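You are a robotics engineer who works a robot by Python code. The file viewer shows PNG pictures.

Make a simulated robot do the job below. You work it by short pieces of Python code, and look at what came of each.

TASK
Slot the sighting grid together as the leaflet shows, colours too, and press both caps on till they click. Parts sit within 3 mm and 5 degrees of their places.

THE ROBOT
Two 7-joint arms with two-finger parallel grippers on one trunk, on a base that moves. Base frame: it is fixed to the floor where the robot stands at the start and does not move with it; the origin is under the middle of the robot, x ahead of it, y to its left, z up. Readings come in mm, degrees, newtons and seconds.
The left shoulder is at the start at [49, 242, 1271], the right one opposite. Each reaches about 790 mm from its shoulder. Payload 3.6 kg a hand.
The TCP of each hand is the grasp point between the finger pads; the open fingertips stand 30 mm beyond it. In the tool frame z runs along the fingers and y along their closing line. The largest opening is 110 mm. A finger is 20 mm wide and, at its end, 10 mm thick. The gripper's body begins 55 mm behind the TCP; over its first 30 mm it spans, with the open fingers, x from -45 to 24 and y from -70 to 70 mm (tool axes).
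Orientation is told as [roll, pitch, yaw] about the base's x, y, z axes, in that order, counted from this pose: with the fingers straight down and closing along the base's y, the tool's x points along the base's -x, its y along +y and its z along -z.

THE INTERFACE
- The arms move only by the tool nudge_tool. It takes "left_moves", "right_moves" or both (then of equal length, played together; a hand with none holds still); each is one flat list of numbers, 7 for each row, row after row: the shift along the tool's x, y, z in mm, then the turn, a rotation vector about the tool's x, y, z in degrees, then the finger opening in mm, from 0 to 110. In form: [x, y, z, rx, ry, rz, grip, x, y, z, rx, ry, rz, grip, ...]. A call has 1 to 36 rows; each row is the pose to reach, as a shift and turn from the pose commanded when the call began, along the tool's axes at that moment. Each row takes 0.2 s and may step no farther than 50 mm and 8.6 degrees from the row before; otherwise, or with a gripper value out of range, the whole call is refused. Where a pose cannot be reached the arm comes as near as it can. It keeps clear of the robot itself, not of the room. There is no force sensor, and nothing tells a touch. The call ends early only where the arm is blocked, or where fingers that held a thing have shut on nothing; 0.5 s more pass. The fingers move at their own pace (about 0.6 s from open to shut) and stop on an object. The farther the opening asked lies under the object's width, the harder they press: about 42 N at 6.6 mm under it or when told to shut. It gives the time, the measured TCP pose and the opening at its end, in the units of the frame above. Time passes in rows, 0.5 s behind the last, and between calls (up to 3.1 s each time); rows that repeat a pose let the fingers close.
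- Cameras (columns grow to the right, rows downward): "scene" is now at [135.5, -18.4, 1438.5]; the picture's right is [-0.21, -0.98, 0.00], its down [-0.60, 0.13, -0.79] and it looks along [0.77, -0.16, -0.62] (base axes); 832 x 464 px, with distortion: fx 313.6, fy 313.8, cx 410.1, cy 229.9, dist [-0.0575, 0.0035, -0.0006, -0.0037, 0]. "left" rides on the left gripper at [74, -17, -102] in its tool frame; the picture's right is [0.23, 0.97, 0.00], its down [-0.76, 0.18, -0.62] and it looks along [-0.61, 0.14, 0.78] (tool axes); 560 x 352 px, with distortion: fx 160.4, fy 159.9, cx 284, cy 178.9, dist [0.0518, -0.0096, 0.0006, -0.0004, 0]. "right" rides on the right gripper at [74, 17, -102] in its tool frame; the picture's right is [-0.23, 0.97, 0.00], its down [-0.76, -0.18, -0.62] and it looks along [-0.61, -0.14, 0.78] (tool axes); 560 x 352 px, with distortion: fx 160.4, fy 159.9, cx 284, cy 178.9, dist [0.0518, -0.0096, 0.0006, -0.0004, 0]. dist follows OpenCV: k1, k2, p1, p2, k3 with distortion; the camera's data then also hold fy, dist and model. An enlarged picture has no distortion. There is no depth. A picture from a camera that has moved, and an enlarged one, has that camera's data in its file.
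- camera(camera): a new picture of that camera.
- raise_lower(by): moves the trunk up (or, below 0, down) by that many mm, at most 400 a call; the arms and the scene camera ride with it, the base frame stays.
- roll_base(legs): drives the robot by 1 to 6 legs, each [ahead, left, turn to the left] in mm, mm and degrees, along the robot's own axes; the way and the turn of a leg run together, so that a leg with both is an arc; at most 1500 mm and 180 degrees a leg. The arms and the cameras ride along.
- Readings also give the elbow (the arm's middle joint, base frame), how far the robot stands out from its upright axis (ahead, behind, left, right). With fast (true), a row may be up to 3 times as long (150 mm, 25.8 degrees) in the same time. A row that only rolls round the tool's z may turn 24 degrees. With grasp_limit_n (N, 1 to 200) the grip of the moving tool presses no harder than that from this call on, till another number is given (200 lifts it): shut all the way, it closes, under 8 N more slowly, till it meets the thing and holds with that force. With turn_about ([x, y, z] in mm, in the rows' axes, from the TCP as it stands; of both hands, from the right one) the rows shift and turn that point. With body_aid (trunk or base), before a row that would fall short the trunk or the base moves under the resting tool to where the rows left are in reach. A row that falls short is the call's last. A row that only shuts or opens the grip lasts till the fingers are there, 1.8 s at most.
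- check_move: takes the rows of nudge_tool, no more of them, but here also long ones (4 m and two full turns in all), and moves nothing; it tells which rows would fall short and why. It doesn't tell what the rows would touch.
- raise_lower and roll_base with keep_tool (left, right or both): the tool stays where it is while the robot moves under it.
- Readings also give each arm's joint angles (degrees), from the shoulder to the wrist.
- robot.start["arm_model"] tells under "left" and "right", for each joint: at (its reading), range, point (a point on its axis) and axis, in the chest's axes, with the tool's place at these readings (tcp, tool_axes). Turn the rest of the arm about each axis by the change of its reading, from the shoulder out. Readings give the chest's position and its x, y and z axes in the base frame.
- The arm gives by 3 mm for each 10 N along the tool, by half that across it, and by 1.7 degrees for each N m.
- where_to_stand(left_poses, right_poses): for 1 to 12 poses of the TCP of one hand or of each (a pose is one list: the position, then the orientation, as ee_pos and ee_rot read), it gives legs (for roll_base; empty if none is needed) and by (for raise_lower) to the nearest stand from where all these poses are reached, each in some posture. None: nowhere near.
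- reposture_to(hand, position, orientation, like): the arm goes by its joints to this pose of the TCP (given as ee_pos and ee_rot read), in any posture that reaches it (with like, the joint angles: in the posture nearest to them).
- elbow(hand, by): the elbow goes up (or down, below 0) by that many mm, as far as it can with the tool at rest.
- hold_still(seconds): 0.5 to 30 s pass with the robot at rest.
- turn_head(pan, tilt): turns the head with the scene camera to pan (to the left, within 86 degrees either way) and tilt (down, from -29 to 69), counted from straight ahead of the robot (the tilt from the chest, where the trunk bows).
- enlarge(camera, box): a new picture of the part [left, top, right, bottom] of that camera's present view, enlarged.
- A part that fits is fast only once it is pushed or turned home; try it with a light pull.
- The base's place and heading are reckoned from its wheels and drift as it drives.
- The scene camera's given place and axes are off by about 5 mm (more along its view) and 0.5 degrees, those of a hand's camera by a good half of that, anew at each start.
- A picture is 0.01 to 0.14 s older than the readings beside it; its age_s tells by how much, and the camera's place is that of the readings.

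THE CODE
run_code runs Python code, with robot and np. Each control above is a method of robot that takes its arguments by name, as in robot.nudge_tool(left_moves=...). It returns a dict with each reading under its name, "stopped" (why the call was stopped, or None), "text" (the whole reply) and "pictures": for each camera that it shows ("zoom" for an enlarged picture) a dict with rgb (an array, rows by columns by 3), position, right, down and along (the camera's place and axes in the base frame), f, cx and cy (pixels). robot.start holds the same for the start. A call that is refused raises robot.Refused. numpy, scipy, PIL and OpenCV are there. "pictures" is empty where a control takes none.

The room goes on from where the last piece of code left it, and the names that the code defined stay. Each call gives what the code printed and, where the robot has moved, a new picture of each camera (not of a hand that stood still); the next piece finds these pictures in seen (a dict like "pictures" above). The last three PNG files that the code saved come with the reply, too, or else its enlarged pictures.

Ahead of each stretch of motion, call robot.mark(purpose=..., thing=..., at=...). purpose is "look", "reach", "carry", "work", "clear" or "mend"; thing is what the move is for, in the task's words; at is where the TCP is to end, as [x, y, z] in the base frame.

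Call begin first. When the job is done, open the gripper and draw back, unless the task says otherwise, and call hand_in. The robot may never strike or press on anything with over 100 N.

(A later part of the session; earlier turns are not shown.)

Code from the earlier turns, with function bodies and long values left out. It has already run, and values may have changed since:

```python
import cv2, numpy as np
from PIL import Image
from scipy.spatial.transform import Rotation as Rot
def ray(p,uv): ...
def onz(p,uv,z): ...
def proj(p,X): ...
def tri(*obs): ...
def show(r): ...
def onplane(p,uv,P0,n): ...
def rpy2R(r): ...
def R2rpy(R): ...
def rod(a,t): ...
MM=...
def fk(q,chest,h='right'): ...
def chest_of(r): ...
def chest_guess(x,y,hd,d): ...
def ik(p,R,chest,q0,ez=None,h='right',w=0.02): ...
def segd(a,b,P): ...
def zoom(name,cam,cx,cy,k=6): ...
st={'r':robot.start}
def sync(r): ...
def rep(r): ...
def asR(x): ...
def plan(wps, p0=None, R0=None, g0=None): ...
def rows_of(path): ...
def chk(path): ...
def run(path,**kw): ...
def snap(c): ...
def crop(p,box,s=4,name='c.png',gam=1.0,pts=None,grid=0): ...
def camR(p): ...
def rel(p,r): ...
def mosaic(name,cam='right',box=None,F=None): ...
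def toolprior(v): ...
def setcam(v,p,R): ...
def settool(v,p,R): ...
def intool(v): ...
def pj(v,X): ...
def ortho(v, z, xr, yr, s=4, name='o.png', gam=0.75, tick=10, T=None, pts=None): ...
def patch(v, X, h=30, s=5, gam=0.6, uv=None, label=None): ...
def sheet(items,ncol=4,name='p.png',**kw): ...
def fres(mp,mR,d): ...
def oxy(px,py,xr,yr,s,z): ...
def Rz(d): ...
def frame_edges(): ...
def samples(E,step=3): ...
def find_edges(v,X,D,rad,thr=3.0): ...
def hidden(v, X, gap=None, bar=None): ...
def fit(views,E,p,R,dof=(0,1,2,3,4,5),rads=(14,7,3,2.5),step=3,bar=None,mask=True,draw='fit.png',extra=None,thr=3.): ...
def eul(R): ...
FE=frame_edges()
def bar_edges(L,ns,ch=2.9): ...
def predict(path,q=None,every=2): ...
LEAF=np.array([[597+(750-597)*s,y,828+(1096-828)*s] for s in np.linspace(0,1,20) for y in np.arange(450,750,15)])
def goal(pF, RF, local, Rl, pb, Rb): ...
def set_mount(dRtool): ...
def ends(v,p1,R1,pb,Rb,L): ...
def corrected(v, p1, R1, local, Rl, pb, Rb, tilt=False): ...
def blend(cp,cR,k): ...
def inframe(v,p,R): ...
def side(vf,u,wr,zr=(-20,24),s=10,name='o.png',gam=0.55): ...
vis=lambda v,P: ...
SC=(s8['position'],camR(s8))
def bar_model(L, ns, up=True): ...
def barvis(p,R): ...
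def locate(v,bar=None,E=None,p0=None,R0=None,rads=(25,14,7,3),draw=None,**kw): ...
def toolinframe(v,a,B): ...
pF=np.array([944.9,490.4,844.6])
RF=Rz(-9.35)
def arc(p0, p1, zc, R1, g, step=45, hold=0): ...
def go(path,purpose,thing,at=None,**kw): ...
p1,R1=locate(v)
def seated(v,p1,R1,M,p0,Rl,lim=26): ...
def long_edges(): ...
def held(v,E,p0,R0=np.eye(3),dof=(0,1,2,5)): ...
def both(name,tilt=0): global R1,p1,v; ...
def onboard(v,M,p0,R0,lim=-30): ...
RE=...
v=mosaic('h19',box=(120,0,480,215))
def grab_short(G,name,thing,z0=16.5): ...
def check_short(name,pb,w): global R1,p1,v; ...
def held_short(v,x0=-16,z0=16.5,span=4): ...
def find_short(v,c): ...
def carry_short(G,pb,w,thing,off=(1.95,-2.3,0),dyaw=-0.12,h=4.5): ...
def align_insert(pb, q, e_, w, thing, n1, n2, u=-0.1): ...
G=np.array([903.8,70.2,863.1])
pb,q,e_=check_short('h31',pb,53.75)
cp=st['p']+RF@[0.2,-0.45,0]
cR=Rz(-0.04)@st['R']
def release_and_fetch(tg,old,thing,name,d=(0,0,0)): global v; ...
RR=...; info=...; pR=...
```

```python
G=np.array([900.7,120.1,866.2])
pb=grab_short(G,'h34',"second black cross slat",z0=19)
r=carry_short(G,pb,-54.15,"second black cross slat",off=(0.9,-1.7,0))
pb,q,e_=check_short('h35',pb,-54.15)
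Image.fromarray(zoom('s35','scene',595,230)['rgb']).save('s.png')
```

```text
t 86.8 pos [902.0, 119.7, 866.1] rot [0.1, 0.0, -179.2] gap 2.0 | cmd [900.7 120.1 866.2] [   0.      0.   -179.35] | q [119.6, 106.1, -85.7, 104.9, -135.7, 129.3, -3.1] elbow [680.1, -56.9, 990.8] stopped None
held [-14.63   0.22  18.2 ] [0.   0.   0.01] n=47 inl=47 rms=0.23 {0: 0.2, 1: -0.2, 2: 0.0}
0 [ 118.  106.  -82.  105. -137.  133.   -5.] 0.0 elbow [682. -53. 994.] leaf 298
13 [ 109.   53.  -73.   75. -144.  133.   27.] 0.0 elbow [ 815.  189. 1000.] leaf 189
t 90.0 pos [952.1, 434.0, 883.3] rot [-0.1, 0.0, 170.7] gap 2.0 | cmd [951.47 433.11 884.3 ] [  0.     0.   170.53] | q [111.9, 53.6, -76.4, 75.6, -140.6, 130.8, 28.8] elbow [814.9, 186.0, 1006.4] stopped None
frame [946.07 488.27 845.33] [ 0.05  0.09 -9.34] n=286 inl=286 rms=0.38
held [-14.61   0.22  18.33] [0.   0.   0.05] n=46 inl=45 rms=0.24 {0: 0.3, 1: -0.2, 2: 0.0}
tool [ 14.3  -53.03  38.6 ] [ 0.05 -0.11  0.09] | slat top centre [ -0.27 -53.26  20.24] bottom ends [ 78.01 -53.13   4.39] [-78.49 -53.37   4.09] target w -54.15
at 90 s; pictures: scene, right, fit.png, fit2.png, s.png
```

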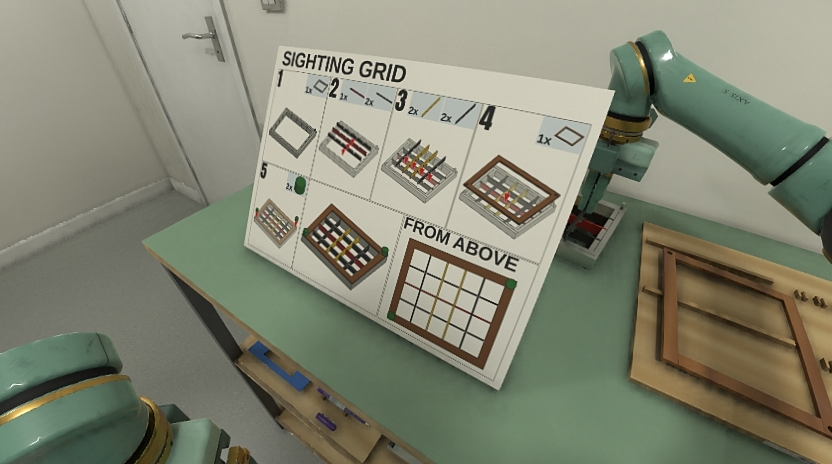

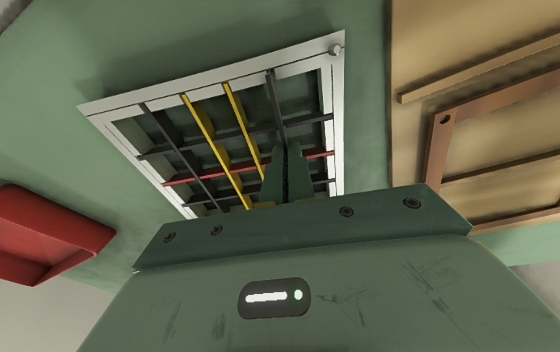

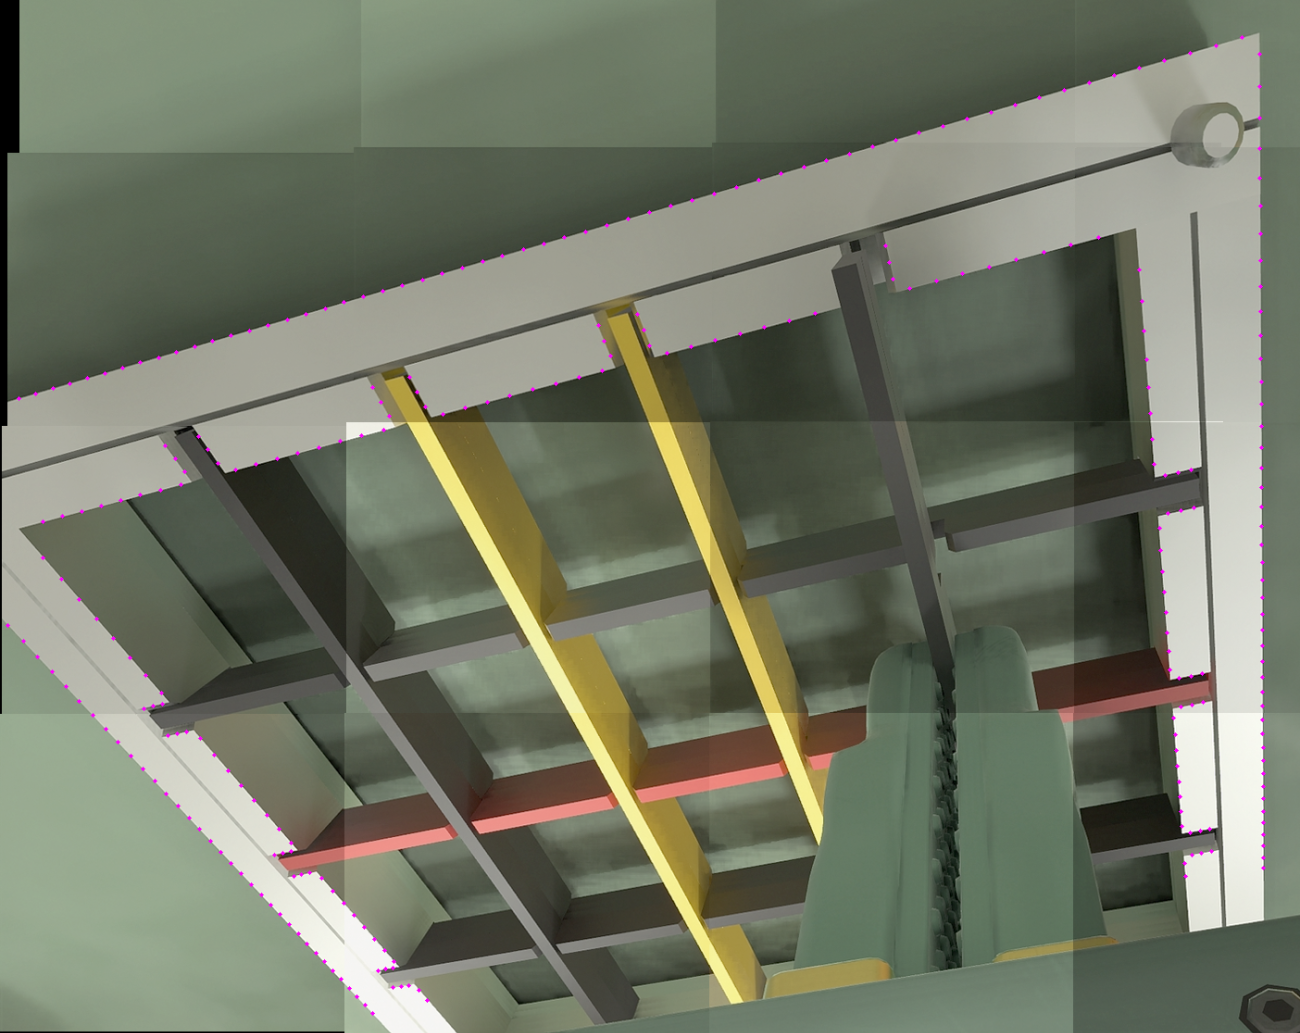

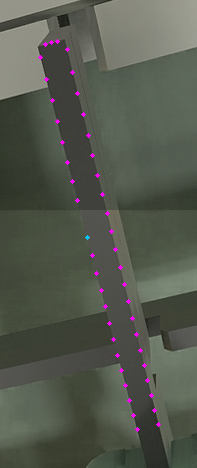

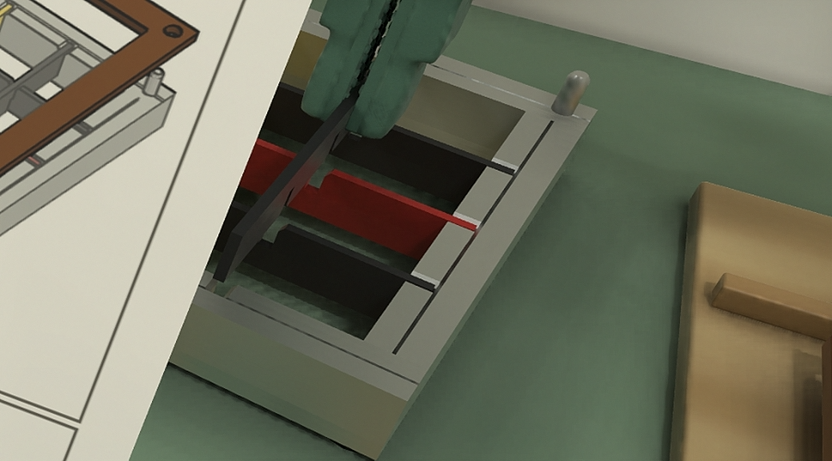

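```python
cp=st['p']+RF@[0.1,-0.65,0];cR=st['R']
r=go(plan([(cp-[0,0,1.2],cR,0,2.4),(cp-[0,0,13],cR,0,2.4),(cp-[0,0,20.5],cR,0,3.8)]),"work","second black cross slat")
pb2,q,e_=check_short('h36',pb,-54.15)
ortho(inframe(v,p1,R1),-0.3,(-45,92),(-108,104),6,'o.png',tick=6)
Image.fromarray(zoom('s36','scene',595,230)['rgb']).save('s.png')
```

```text
t 91.9 pos [950.9, 434.2, 863.8] rot [-0.1, -0.1, 170.7] gap 2.0 | cmd [951.47 432.45 863.8 ] [  0.     0.   170.53] | q [108.7, 54.2, -75.1, 76.9, -140.0, 128.0, 31.0] elbow [815.3, 186.5, 997.1] stopped None
frame [944.92 488.96 844.98] [ 0.1   0.07 -9.28] n=232 inl=232 rms=0.41
held [-14.56   0.22  17.71] [0.   0.   0.18] n=45 inl=40 rms=0.32 {0: 0.3, 1: -0.6, 2: 0.0}
tool [ 14.19 -54.23  18.82] [ 0.06 -0.04  0.04] | slat top centre [ -0.36 -54.44   1.09] bottom ends [ 77.91 -54.37 -14.85] [-78.59 -54.48 -14.97] target w -54.15
at 92 s; pictures: scene, right, fit2.png, o.png, s.png
```

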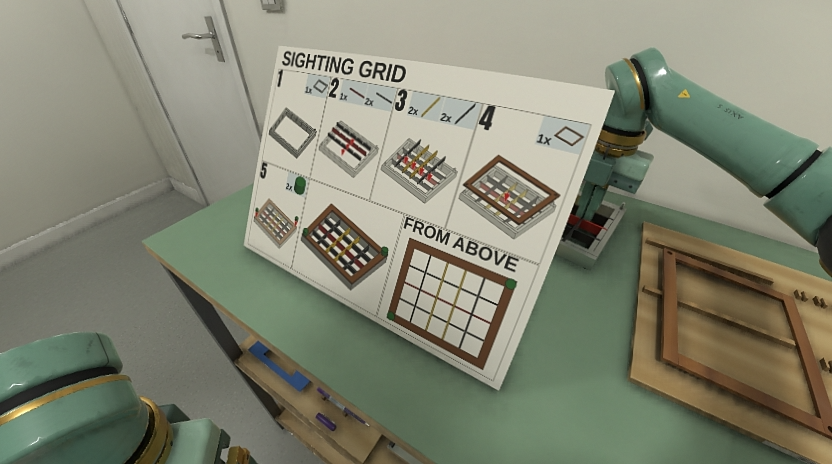

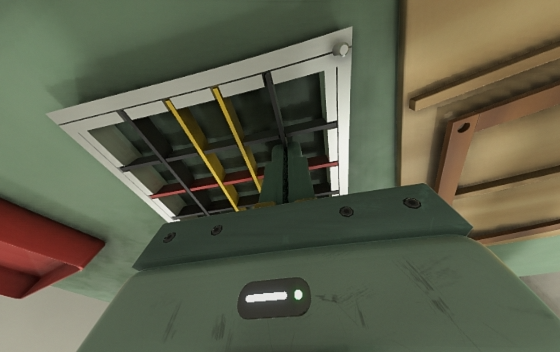

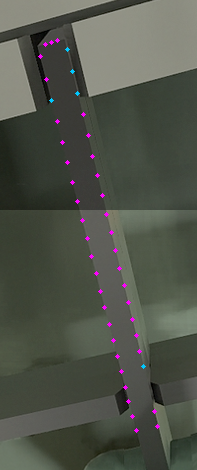

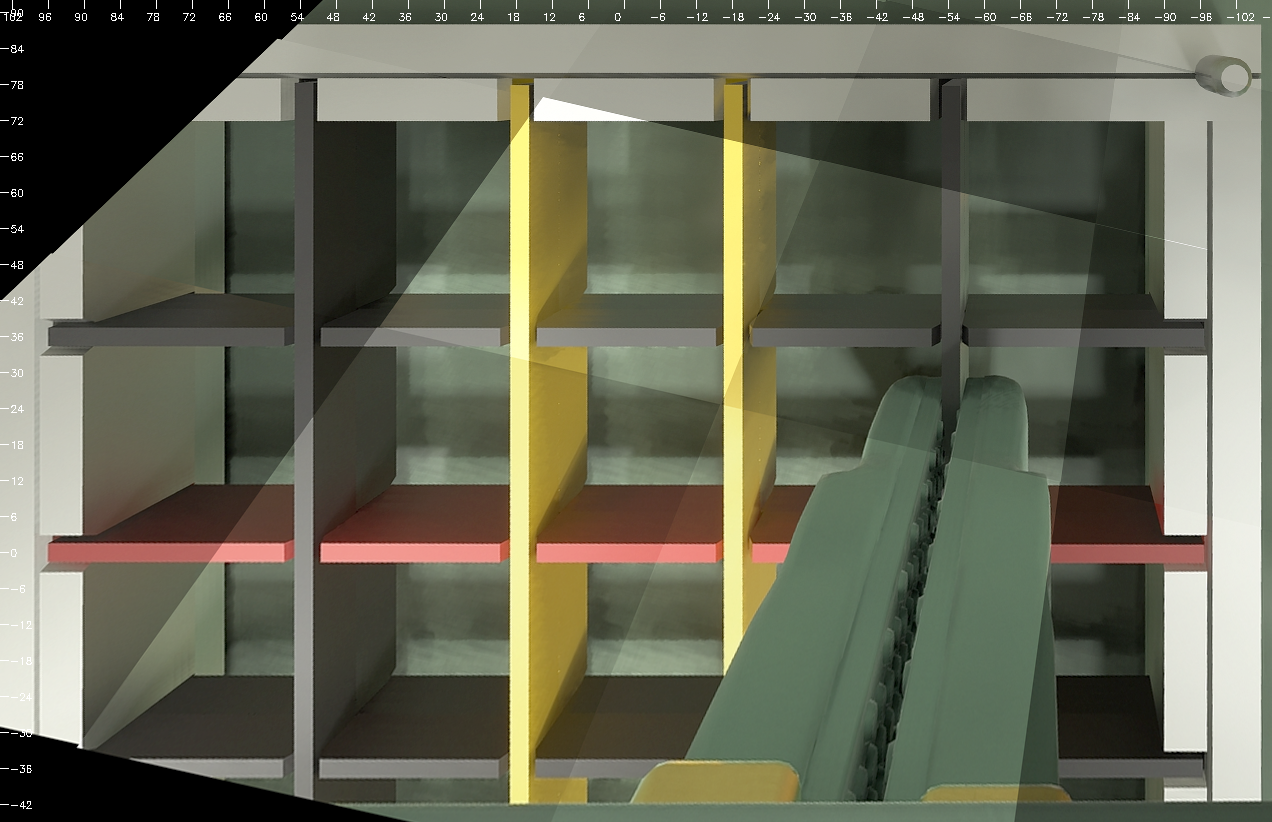

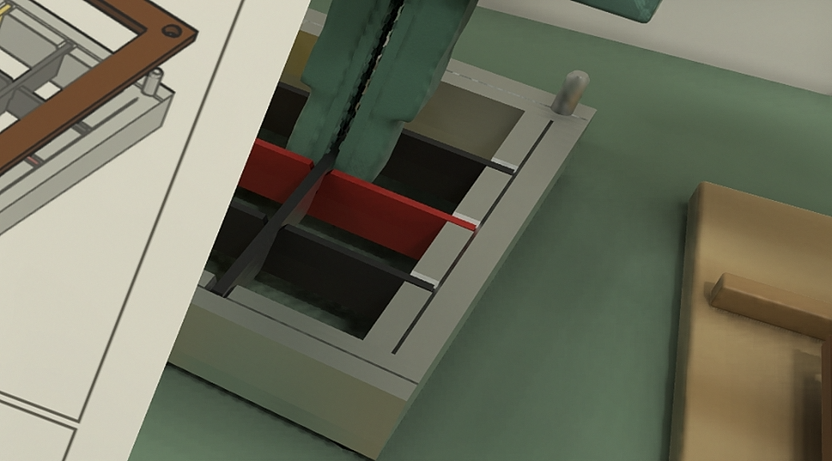

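```python
pR=np.array([827.2,221.5,839.5]);RR=Rot.from_euler('x',3.0,degrees=True).as_matrix()@Rz(90.5)
RG=rpy2R([0,0,90])   # tool axes in the ring's axes
gR=RR@RG;gp=pR+RR@[80,-27,23];print(gp,R2rpy(gR))
P=st['p'].copy()
go(plan([(P,None,16),(P+[0,0,28],None,16,14)]),"clear","second black cross slat")
pre=gp+RR@[0,0,20]+[0.5,-0.5,0]
pth=plan([([P[0]-14,P[1]-20,912],None,32,45),([pre[0]+12,pre[1]+16,908],gR,32,45),(pre+[0,1,8],None,None,32),(pre+[0,0,2],None,None),(pre,None,None)])
predict(pth,every=3)
r=go(pth,"reach","brown top frame",at=gp)
v=mosaic('h37',box=(150,0,560,230));print('tool',v['prior'][0],R2rpy(v['prior'][1]))
a,B,info=fit([v],RE,pR,RR,dof=(0,1,2,5),rads=(20,12,7,4),thr=2);print(a,eul(B@Rz(-90)),info)
a2,B2,info=fit([v],RE,a,B,rads=(5,3,2),thr=2);print(a2,eul(B2@Rz(-90)),info)
ortho(inframe(v,a,B),0,(50,120),(-112,10),8,'o.png',tick=4);
```

```text
[853.5  300.42 866.67] [  -3.      0.03 -179.5 ]
t 93.2 pos [951.2, 433.9, 891.1] rot [-0.1, -0.2, 170.7] gap 16.3 | cmd [951.47 432.45 891.8 ] [  0.     0.   170.53] | q [113.2, 53.7, -77.1, 75.5, -140.6, 131.8, 28.2] elbow [815.4, 187.2, 1011.2] stopped None
0 [ 116.   57.  -78.   81. -141.  135.   28.] 0.0 elbow [ 813.  165. 1020.] leaf 185
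3 [ 112.   81.  -73.  110. -131.  132.   28.] 0.0 elbow [ 773.   46. 1008.] leaf 186
6 [ 110.   85.  -73.  115. -127.  126.   32.] 0.0 elbow [ 760.   25. 1004.] leaf 193
t 94.9 pos [852.8, 301.6, 886.7] rot [-3.0, 0.1, -179.6] gap 32.2 | cmd [854.   298.87 886.64] [  -3.      0.03 -179.5 ] | q [108.5, 84.9, -71.5, 115.5, -127.6, 127.0, 31.5] elbow [757.8, 27.1, 1000.7] stopped None
tool [852.94 301.04 887.41] [  -2.98    0.07 -179.61]
[827.93 220.7  838.96] [ 3.   -0.03  0.59] n=241 inl=200 rms=0.48
[827.93 220.75 838.96] [2.93 0.09 0.57] n=232 inl=225 rms=0.39
at 95 s; pictures: scene, right, fit.png, o.png
```

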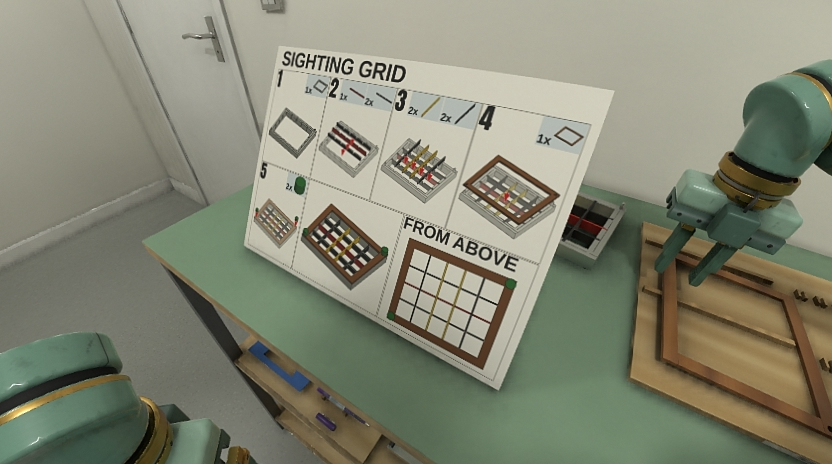

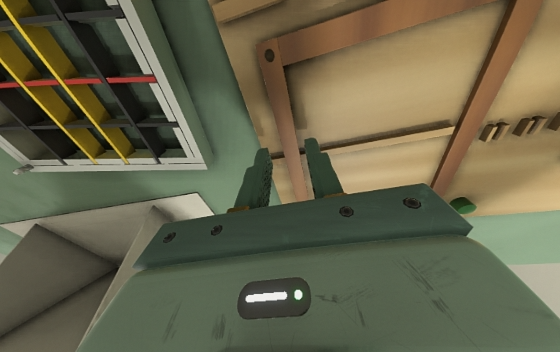

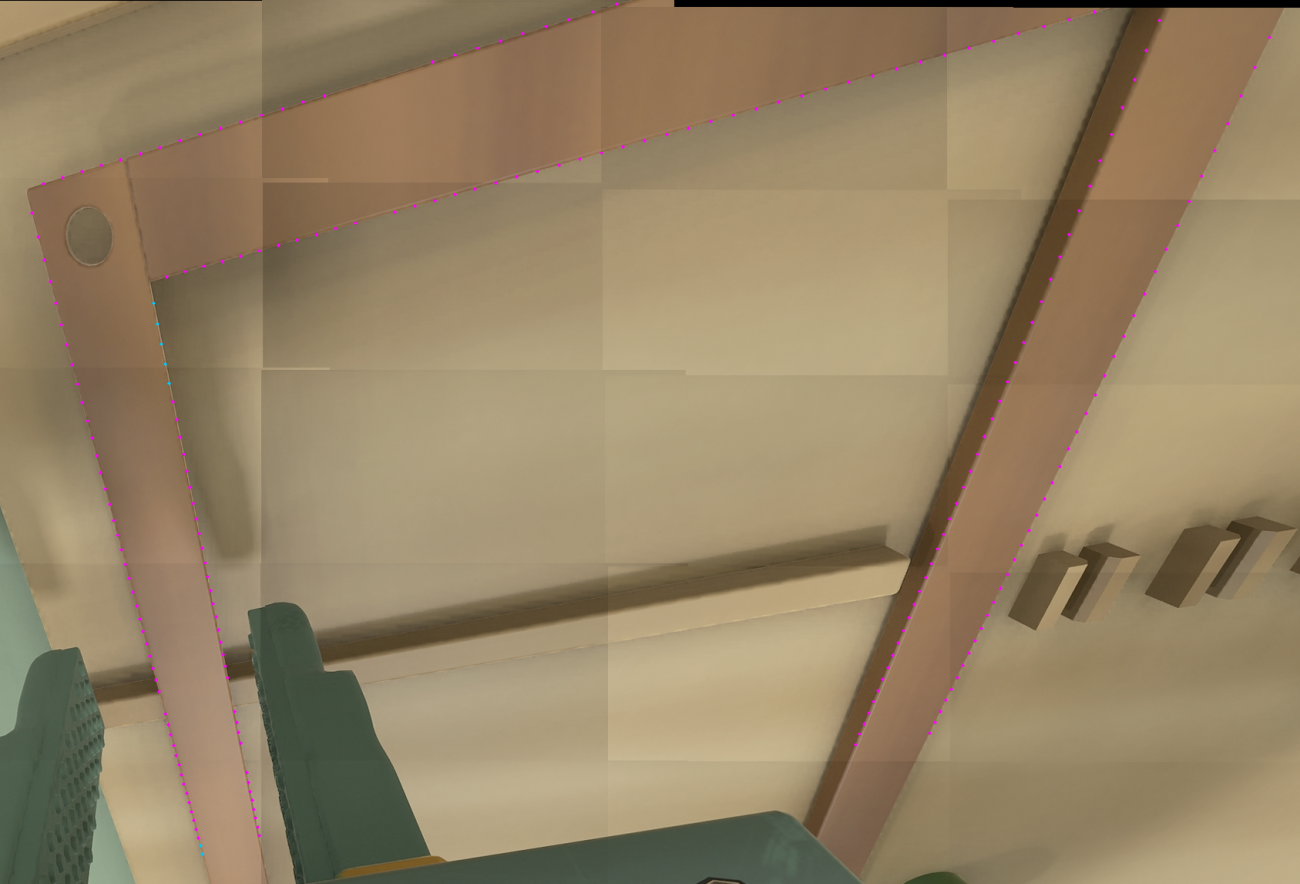

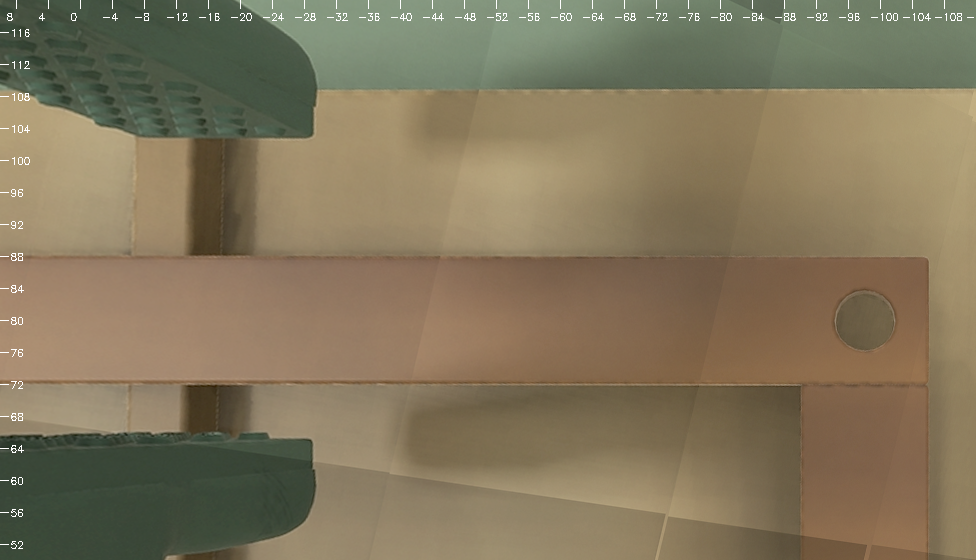

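```python
gq=a2+B2@[80.2,-25.5,23];d=gq-v['tool'][0];print(gq,d)
G=st['p']+d*[0.8,0.7,1]
r=go(plan([(G+RR@[0,0,11],None,None,12),(G+RR@[0,0,2],None,None,5),(G,None,None),(G,None,0)]),"reach","brown top frame")
def held_ring(name,p0,R0,draw='fit2.png'):
    v=mosaic(name,box=(150,0,560,230))
    p,R,info=fit([intool(v)],RE,p0,R0,rads=(12,7,4,2.5,2),thr=2,draw=draw)
    print('ring in tool: grip point',p+R@[80,-25,0],'turn',eul(R@RG),info);return v,p,R
R0=RG.T;p0=-R0@np.array([80.2,-25.5,23])
v,pr,Rr=held_ring('h38',p0,R0)
assert 12<r['right_finger_gap']<16.5
r=go(plan([(G+[0,0,6],None,0,6),(G+[0,0,40],[0,0,-179.5],0,12)]),"carry","brown top frame",at=[870,528,875])
v,pr,Rr=held_ring('h39',pr,Rr)
```

```text
[852.69 299.92 865.99] [ -0.25  -1.12 -21.42]
t 96.6 pos [853.5, 299.9, 864.8] rot [-2.9, 0.0, -179.6] gap 15.0 | cmd [853.8  298.09 865.22] [  -3.      0.03 -179.5 ] | q [105.4, 86.2, -72.4, 116.5, -125.9, 121.3, 34.2] elbow [754.6, 20.0, 1003.5] stopped None
ring in tool: grip point [-1.45  0.38 22.41] turn [-0.05 -0.14 -0.13] n=191 inl=187 rms=0.46
t 97.8 pos [852.7, 298.0, 905.1] rot [0.3, 0.0, -179.7] gap 15.0 | cmd [853.8  298.09 905.22] [   0.     0.  -179.5] | q [111.1, 82.7, -70.8, 114.0, -134.2, 137.7, 25.3] elbow [765.3, 37.1, 1007.4] stopped None
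ring in tool: grip point [-1.4   0.22 22.48] turn [-0.13 -0.2  -0.09] n=190 inl=190 rms=0.26
at 98 s; pictures: scene, right, fit2.png
```

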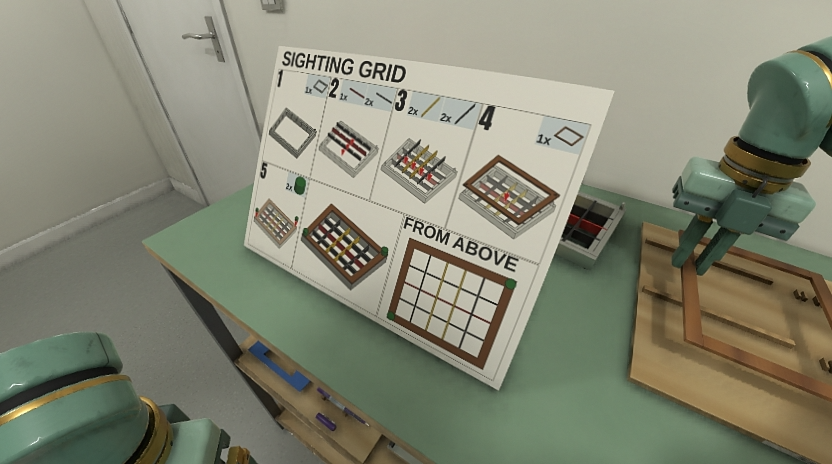

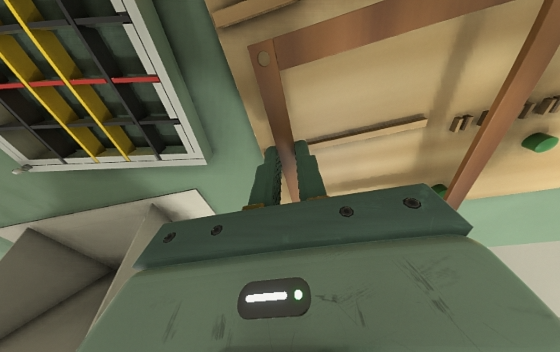

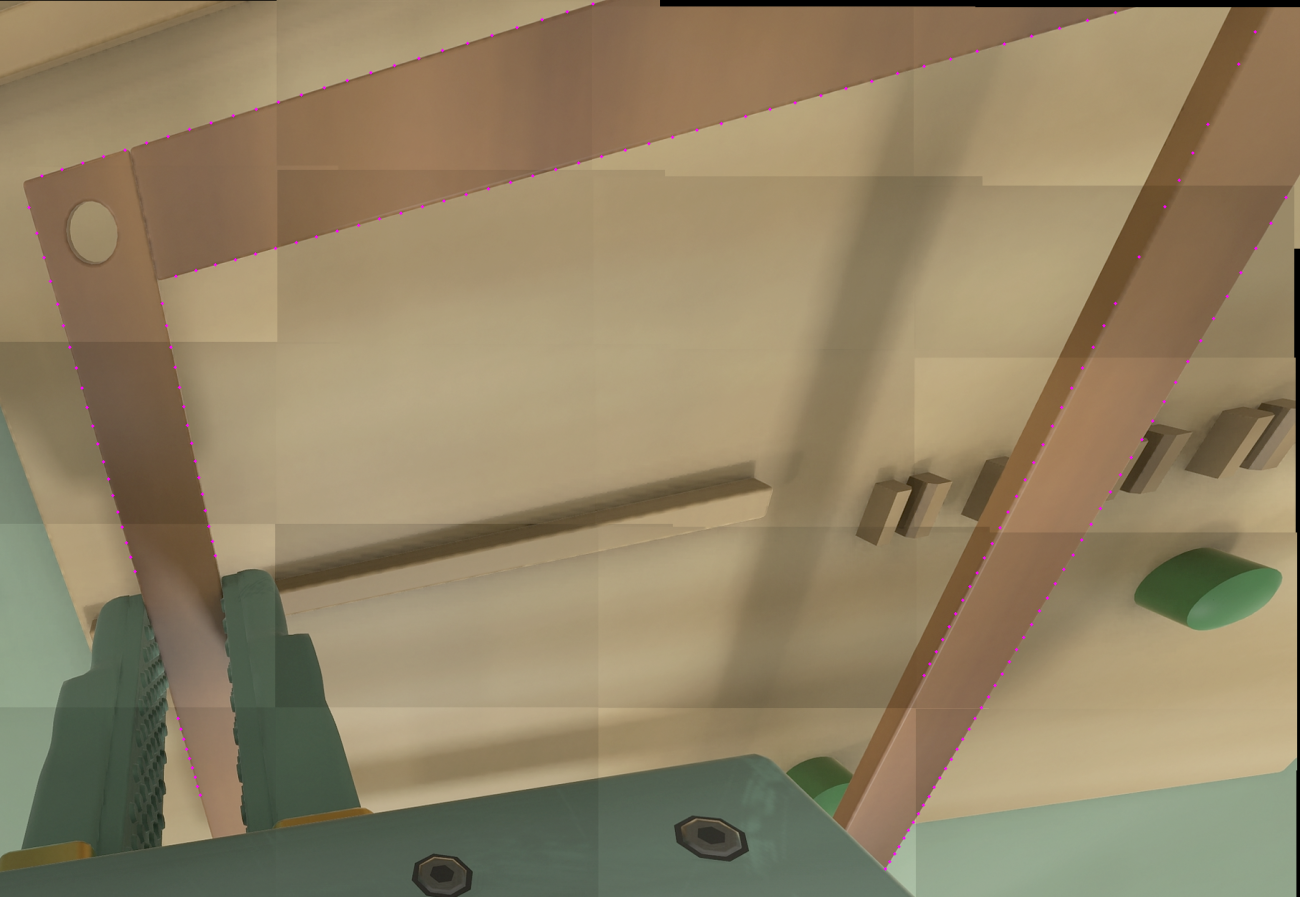

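```python
gp,gR=goal(pF,RF,[0,0,24],Rz(180),pr,Rr);gp=gp+[0.7,-0.6,0];gR=Rz(-0.12)@gR;print(gp,R2rpy(gR))
pth=plan([([gp[0],gp[1]-14,912],gR,0,30),(gp+[0,-2,12],None,0,45),(gp+[0,0,5],None,0),(gp+[0,0,1.5],None,0),(gp,None,0)])
predict(pth,every=2)
corn=np.array([[a,b,0] for a in(-88,88) for b in(-106,106)])@Rr.T+pr
print('ring-leaflet',min(np.linalg.norm((corn@R.T+p)[:,None]-LEAF[None],axis=2).min() for p,R,g in pth))
chk(pth)
```

```text
[870.77 528.8  891.09] [ -0.13   0.2  -99.56]
0 [ 111.   79.  -72.  112. -134.  137.   20.] 0.0 elbow [ 779.   55. 1007.] leaf 168
2 [ 113.   71.  -74.  107. -135.  136.    7.] 0.0 elbow [ 796.   94. 1011.] leaf 140
4 [ 115.   63.  -77.  101. -134.  134.   -6.] 0.0 elbow [ 807.  134. 1017.] leaf 121
6 [ 117.   56.  -80.   94. -133.  132.  -20.] 0.0 elbow [ 813.  175. 1025.] leaf 114
8 [ 119.   48.  -83.   86. -132.  129.  -34.] 0.0 elbow [ 813.  217. 1033.] leaf 109
10 [ 118.   42.  -84.   79. -131.  127.  -42.] 0.0 elbow [ 810.  250. 1033.] leaf 105
12 [ 117.   42.  -84.   79. -131.  125.  -41.] 0.0 elbow [ 811.  251. 1027.] leaf 107
13 [ 117.   42.  -84.   80. -131.  125.  -41.] 0.0 elbow [ 811.  250. 1026.] leaf 107
ring-leaflet 163.1494970743084
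14 rows: every row is in reach
at 98 s; pictures: scene
```

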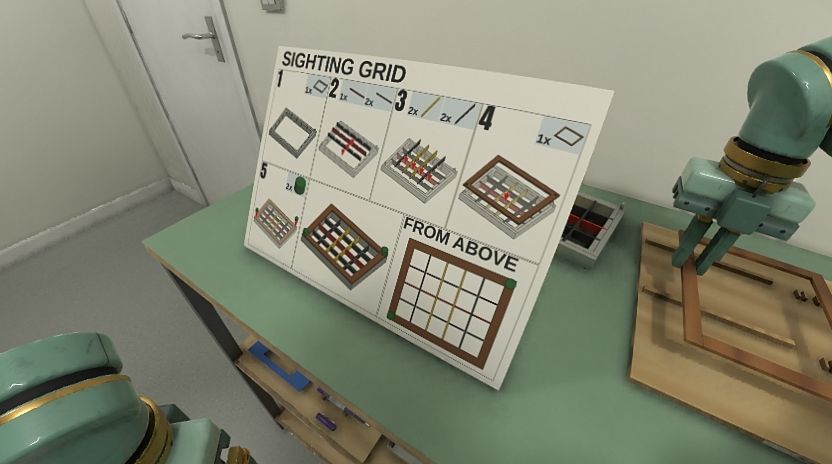

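```python
r=go(pth,"carry","brown top frame",at=gp-[0,0,16])
FE2=FE+[([c+d,w0-13,-0.3],[c+d,w0+13,-0.3]) for c in(-36,0,36) for d in(-1.5,1.5) for w0 in(-72,-36,0,36,72)][:0]
def ring_check(name):
    global v,pr,Rr,p1,R1
    v,pr,Rr=held_ring(name,pr,Rr,None)
    tp,tR=v['tool'];rp,rR=tp+tR@pr,tR@Rr
    def free(v_,P):
        X=P@RF.T+pF;o=rR.T@(v_['position']-rp);d=(X-v_['position'])@rR;h=np.zeros(len(P),bool)
        for z in(0,-5):
            q=o+d*((z-o[2])/d[:,2])[:,None];h|=(abs(q[:,0])<90)&(abs(q[:,1])<108)&~((abs(q[:,0])<70.5)&(abs(q[:,1])<88.5))
        return ~h
    p1,R1=locate(v,extra=free,rads=(12,7,3),draw='fit.png')
    c,C=R1.T@(rp-p1),R1.T@rR
    print('ring top centre',c,eul(C@Rz(180)),'hole2',c+C@[80,-98,-5],'hole1',c+C@[-80,98,-5])
    s=dict(zoom('s'+name,'scene',595,215));setcam(s,*SC);Image.fromarray(s['rgb']).save('s.png');return c,C,s
c,C,s=ring_check('h40')
```

```text
t 100.9 pos [870.8, 530.2, 890.9] rot [-0.2, 0.0, -99.3] gap 15.0 | cmd [870.77 528.8  891.09] [ -0.13   0.2  -99.56] | q [117.1, 41.7, -83.9, 79.4, -131.4, 125.6, -41.2] elbow [810.7, 250.9, 1024.3] stopped None
ring in tool: grip point [-1.38  0.25 21.74] turn [ 0.16 -0.23 -0.06] n=192 inl=181 rms=0.44
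frame [944.85 490.31 844.11] [-0.01 -0.14 -9.23] n=89 inl=89 rms=0.22
ring top centre [ 0.93  0.36 24.11] [-0.13  0.48 -0.07] hole2 [-78.98  98.45  19.56] hole1 [ 80.77 -97.76  18.66]
at 101 s; pictures: scene, right, fit.png, s.png
```

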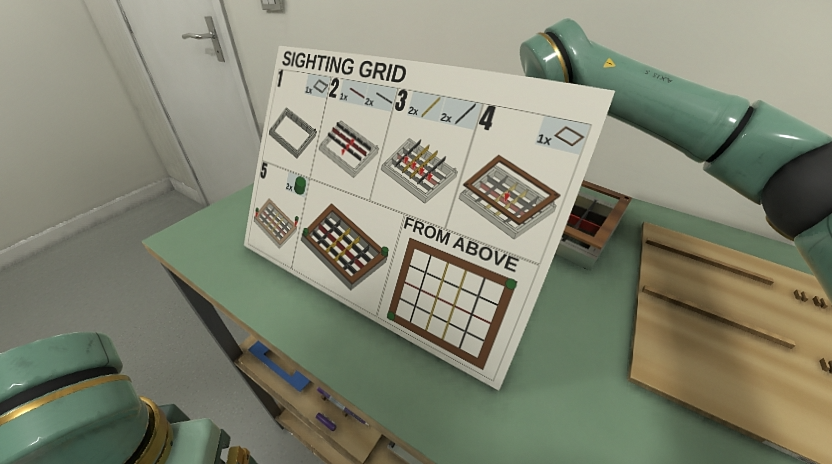

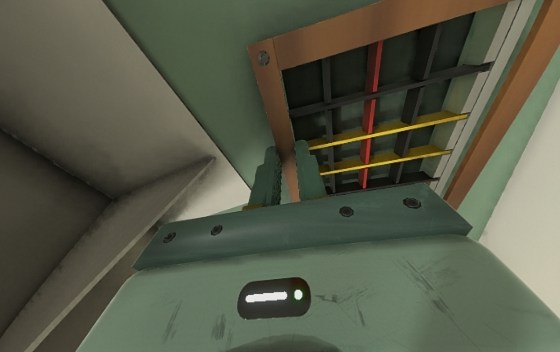

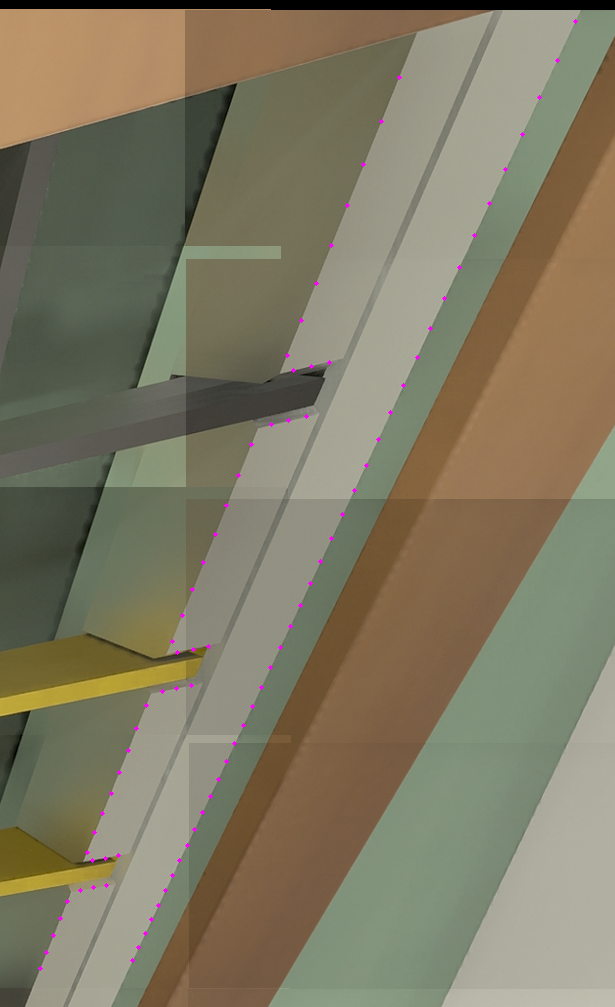

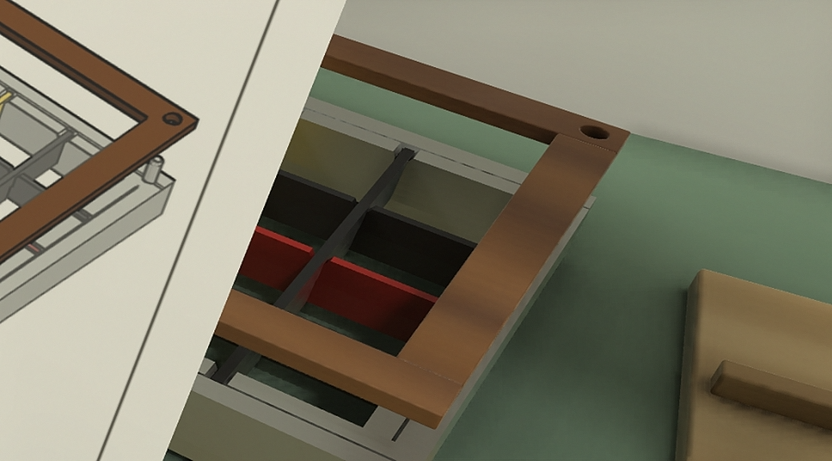

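```python
def cross_check():
    w=intool(v);h=pr+Rr@[80,-98,0]
    tp,tR=v['tool'];pin=tR.T@(p1+R1@[-80,98,14]-tp);print('hole in tool',h,'pin top by fit',pin)
    ortho(w,pin[2],(h[0]-7,h[0]+7),(h[1]-7,h[1]+7),40,'o.png',tick=1,pts=[pin[:2]])
    def notring(v_,P):
        o=C.T@(v_['position']-c);d=(P-v_['position'])@C;h=np.zeros(len(P),bool)
        for z in(0,-5):
            q=o+d*((z-o[2])/d[:,2])[:,None];h|=(abs(q[:,0])<92)&(abs(q[:,1])<107)&~((abs(q[:,0])<68)&(abs(q[:,1])<88.5))
        return ~h&(P[:,1]<-48+0.2*(P[:,0]+88))
    a,B,info=fit([s],FE,[0,-1.8,0],np.eye(3),dof=(0,1),rads=(4,3,2),extra=notring,step=2,draw='fit.png');print(a,info)
    s_=inframe(s,a,B)
    c2,C2,info=fit([s_],RE,c,C,dof=(1,2,4,5),rads=(5,3,2),extra=lambda v_,P:P[:,1]>48,step=2,draw='fit2.png');print(c2,eul(C2@Rz(180)),info,'hole1',c2+C2@[-80,98,-5])
cross_check()
```

```text
hole in tool [71.62  0.18 22.03] pin top by fit [71.14 -0.82 32.59]
[ 0.69 -0.96  0.  ] n=91 inl=90 rms=0.34
[ 0.93  0.31 24.43] [-0.12 -0.09 -0.1 ] n=248 inl=246 rms=0.28 hole1 [ 80.77 -97.84  19.77]
at 101 s; pictures: o.png, fit.png, fit2.png
```

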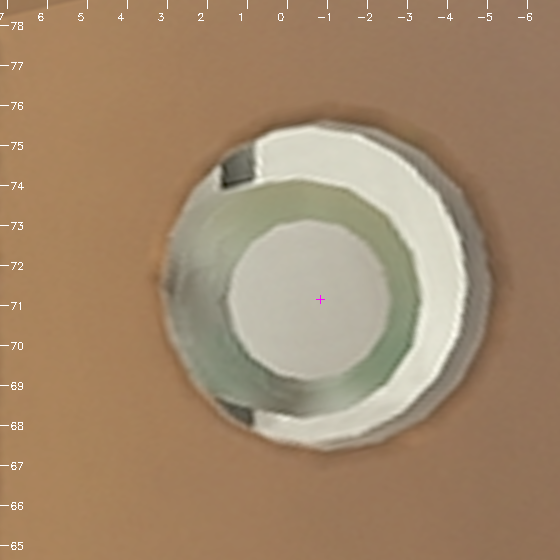

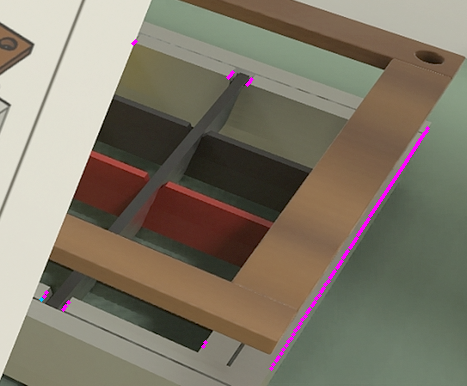

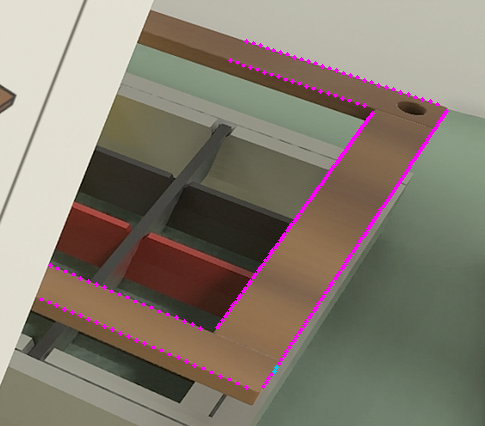

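```python
cp=st['p']+RF@[-0.6,-0.2,0];cR=Rz(0.03)@st['R']
r=go(plan([(cp-[0,0,2],cR,0,2.4),(cp-[0,0,16],cR,0,2.8)]),"work","brown top frame")
c,C,s=ring_check('h41')
ortho(intool(v),pr[2]-5,(60,84),(-12,12),20,'o.png',tick=2);
```

```text
t 102.6 pos [870.6, 530.1, 875.7] rot [-0.1, 0.0, -99.3] gap 15.0 | cmd [870.15 528.7  875.09] [ -0.13   0.2  -99.53] | q [115.1, 42.1, -83.4, 80.8, -131.7, 123.9, -39.5] elbow [812.5, 251.5, 1017.3] stopped None
ring in tool: grip point [-1.37  0.24 21.74] turn [ 0.15 -0.24 -0.05] n=191 inl=177 rms=0.37
frame [945.34 490.51 845.27] [ 0.22 -0.07 -9.06] n=27 inl=26 rms=0.35
ring top centre [-0.3  -0.01  8.61] [-0.4   0.27 -0.29] hole2 [-79.83  98.35   3.31] hole1 [ 79.18 -98.45   3.91]
at 103 s; pictures: scene, right, fit.png, s.png, o.png
```

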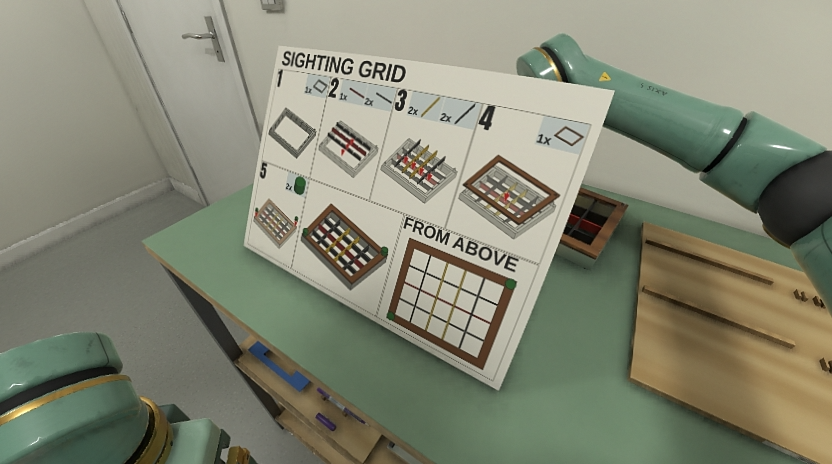

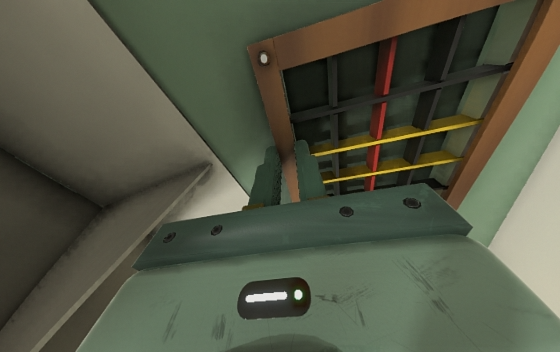

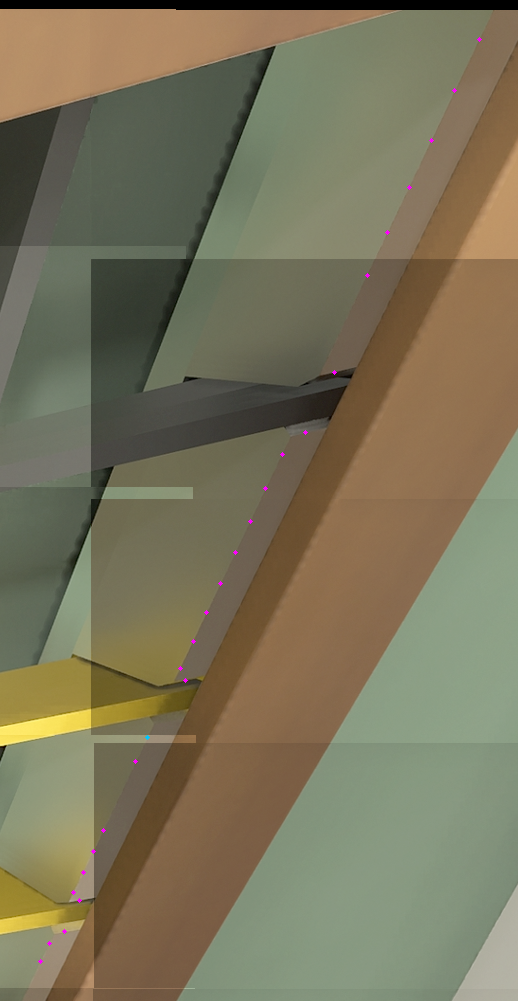

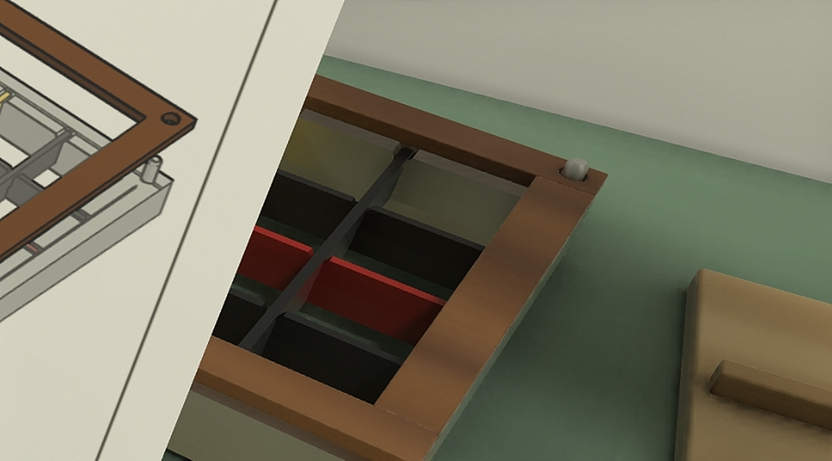

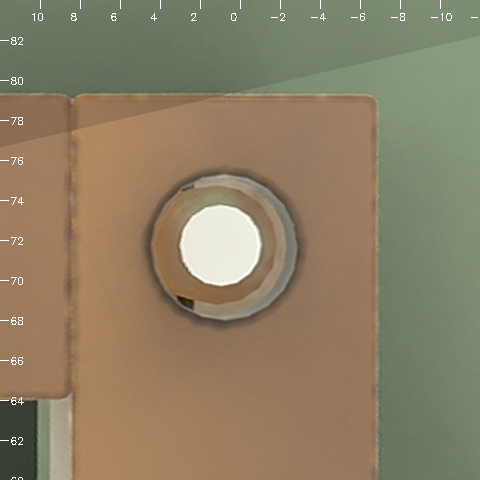

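```python
P=st['p'].copy()
r=go(plan([(P,None,32),(P+[0,0,28],None,32,14)]),"clear","brown top frame")
v=mosaic('h42',box=(150,0,560,230))
a,B,info=fit([v],RE,pF+[0,0,5],RF,rads=(12,7,4,2.5,2),thr=2,draw=None);print('ring',a,eul(B),info)
Image.fromarray(zoom('s42','scene',595,230)['rgb']).save('s.png')
CH=chest_of(r);print(CH[0],r['robot x, y, heading'])
def axis_w(q,i):
    m=MM['right'];R=CH[1].copy()
    for j in range(i): R=R@rod(m['A'][j],np.radians(q[j]-m['at'][j]))
    return R@m['A'][i]
q=np.array(r['right_joint angles']);pts=fk(q,CH)[2];a6=axis_w(q,5);print(pts,a6)
z=zoom('sarm','scene',680,110,2.2)
uv=proj(z,np.vstack([pts[3:],[pts[5]-k*a6 for k in(30,60,90)],[pts[4]+(pts[5]-pts[4])*k for k in(.25,.5,.75)]]))
crop(z,(0,0,832,461),1.5,'c.png',1,uv)
for yaw,tilt in((-100,0),(-135,0)):
    q2,e=ik(pF+RF@[-80,98,38],rpy2R([0,0,yaw]),CH,q);p2=fk(q2,CH)[2];a6=axis_w(q2,5)
    print(q2,e,p2[3:6],a6,'forearm',segd(p2[4],p2[5],LEAF),'to housing',segd(p2[4],p2[5]-60*a6,LEAF))
print('now',segd(pts[4],pts[5],LEAF))
```

```text
t 103.8 pos [869.2, 531.1, 903.7] rot [-0.1, 0.0, -99.3] gap 31.8 | cmd [870.15 528.7  903.09] [ -0.13   0.2  -99.53] | q [119.1, 41.2, -84.6, 78.9, -131.1, 127.0, -41.9] elbow [809.2, 254.2, 1031.8] stopped None
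ring [945.06 490.17 850.39] [-0.14  0.51 -9.35] n=259 inl=256 rms=0.38
[ 318.2  361.6 1001.9] [225.1, 266.3, 45.4]
[[ 454.64  252.57  995.17]
 [ 503.06  204.82  995.19]
 [ 595.84  211.12 1005.22]
 [ 809.94  254.48 1033.91]
 [ 848.62  340.63 1054.65]
 [ 869.36  531.22 1094.37]
 [ 869.33  531.32 1039.39]] [-0.54  0.68 -0.5 ]
[ 116.87   26.91  -85.45   58.02 -131.8   122.7   -45.69] 0.008197655864986884 [[ 788.41  330.   1027.57]
 [ 837.67  411.89 1042.21]
 [ 881.97  600.18 1072.54]] [-0.49  0.72 -0.5 ] forearm 106.76955715173885 to housing 108.8637470628834
[ 114.72   26.68  -80.81   58.01 -137.4   126.02  -12.76] 0.005101318221301122 [[ 788.58  331.5  1019.03]
 [ 837.84  413.12 1035.19]
 [ 882.04  600.16 1072.54]] [-0.46  0.73 -0.5 ] forearm 109.74981917093952 to housing 111.64560880329397
now 111.78810485172082
at 104 s; pictures: scene, right, s.png, c.png
```

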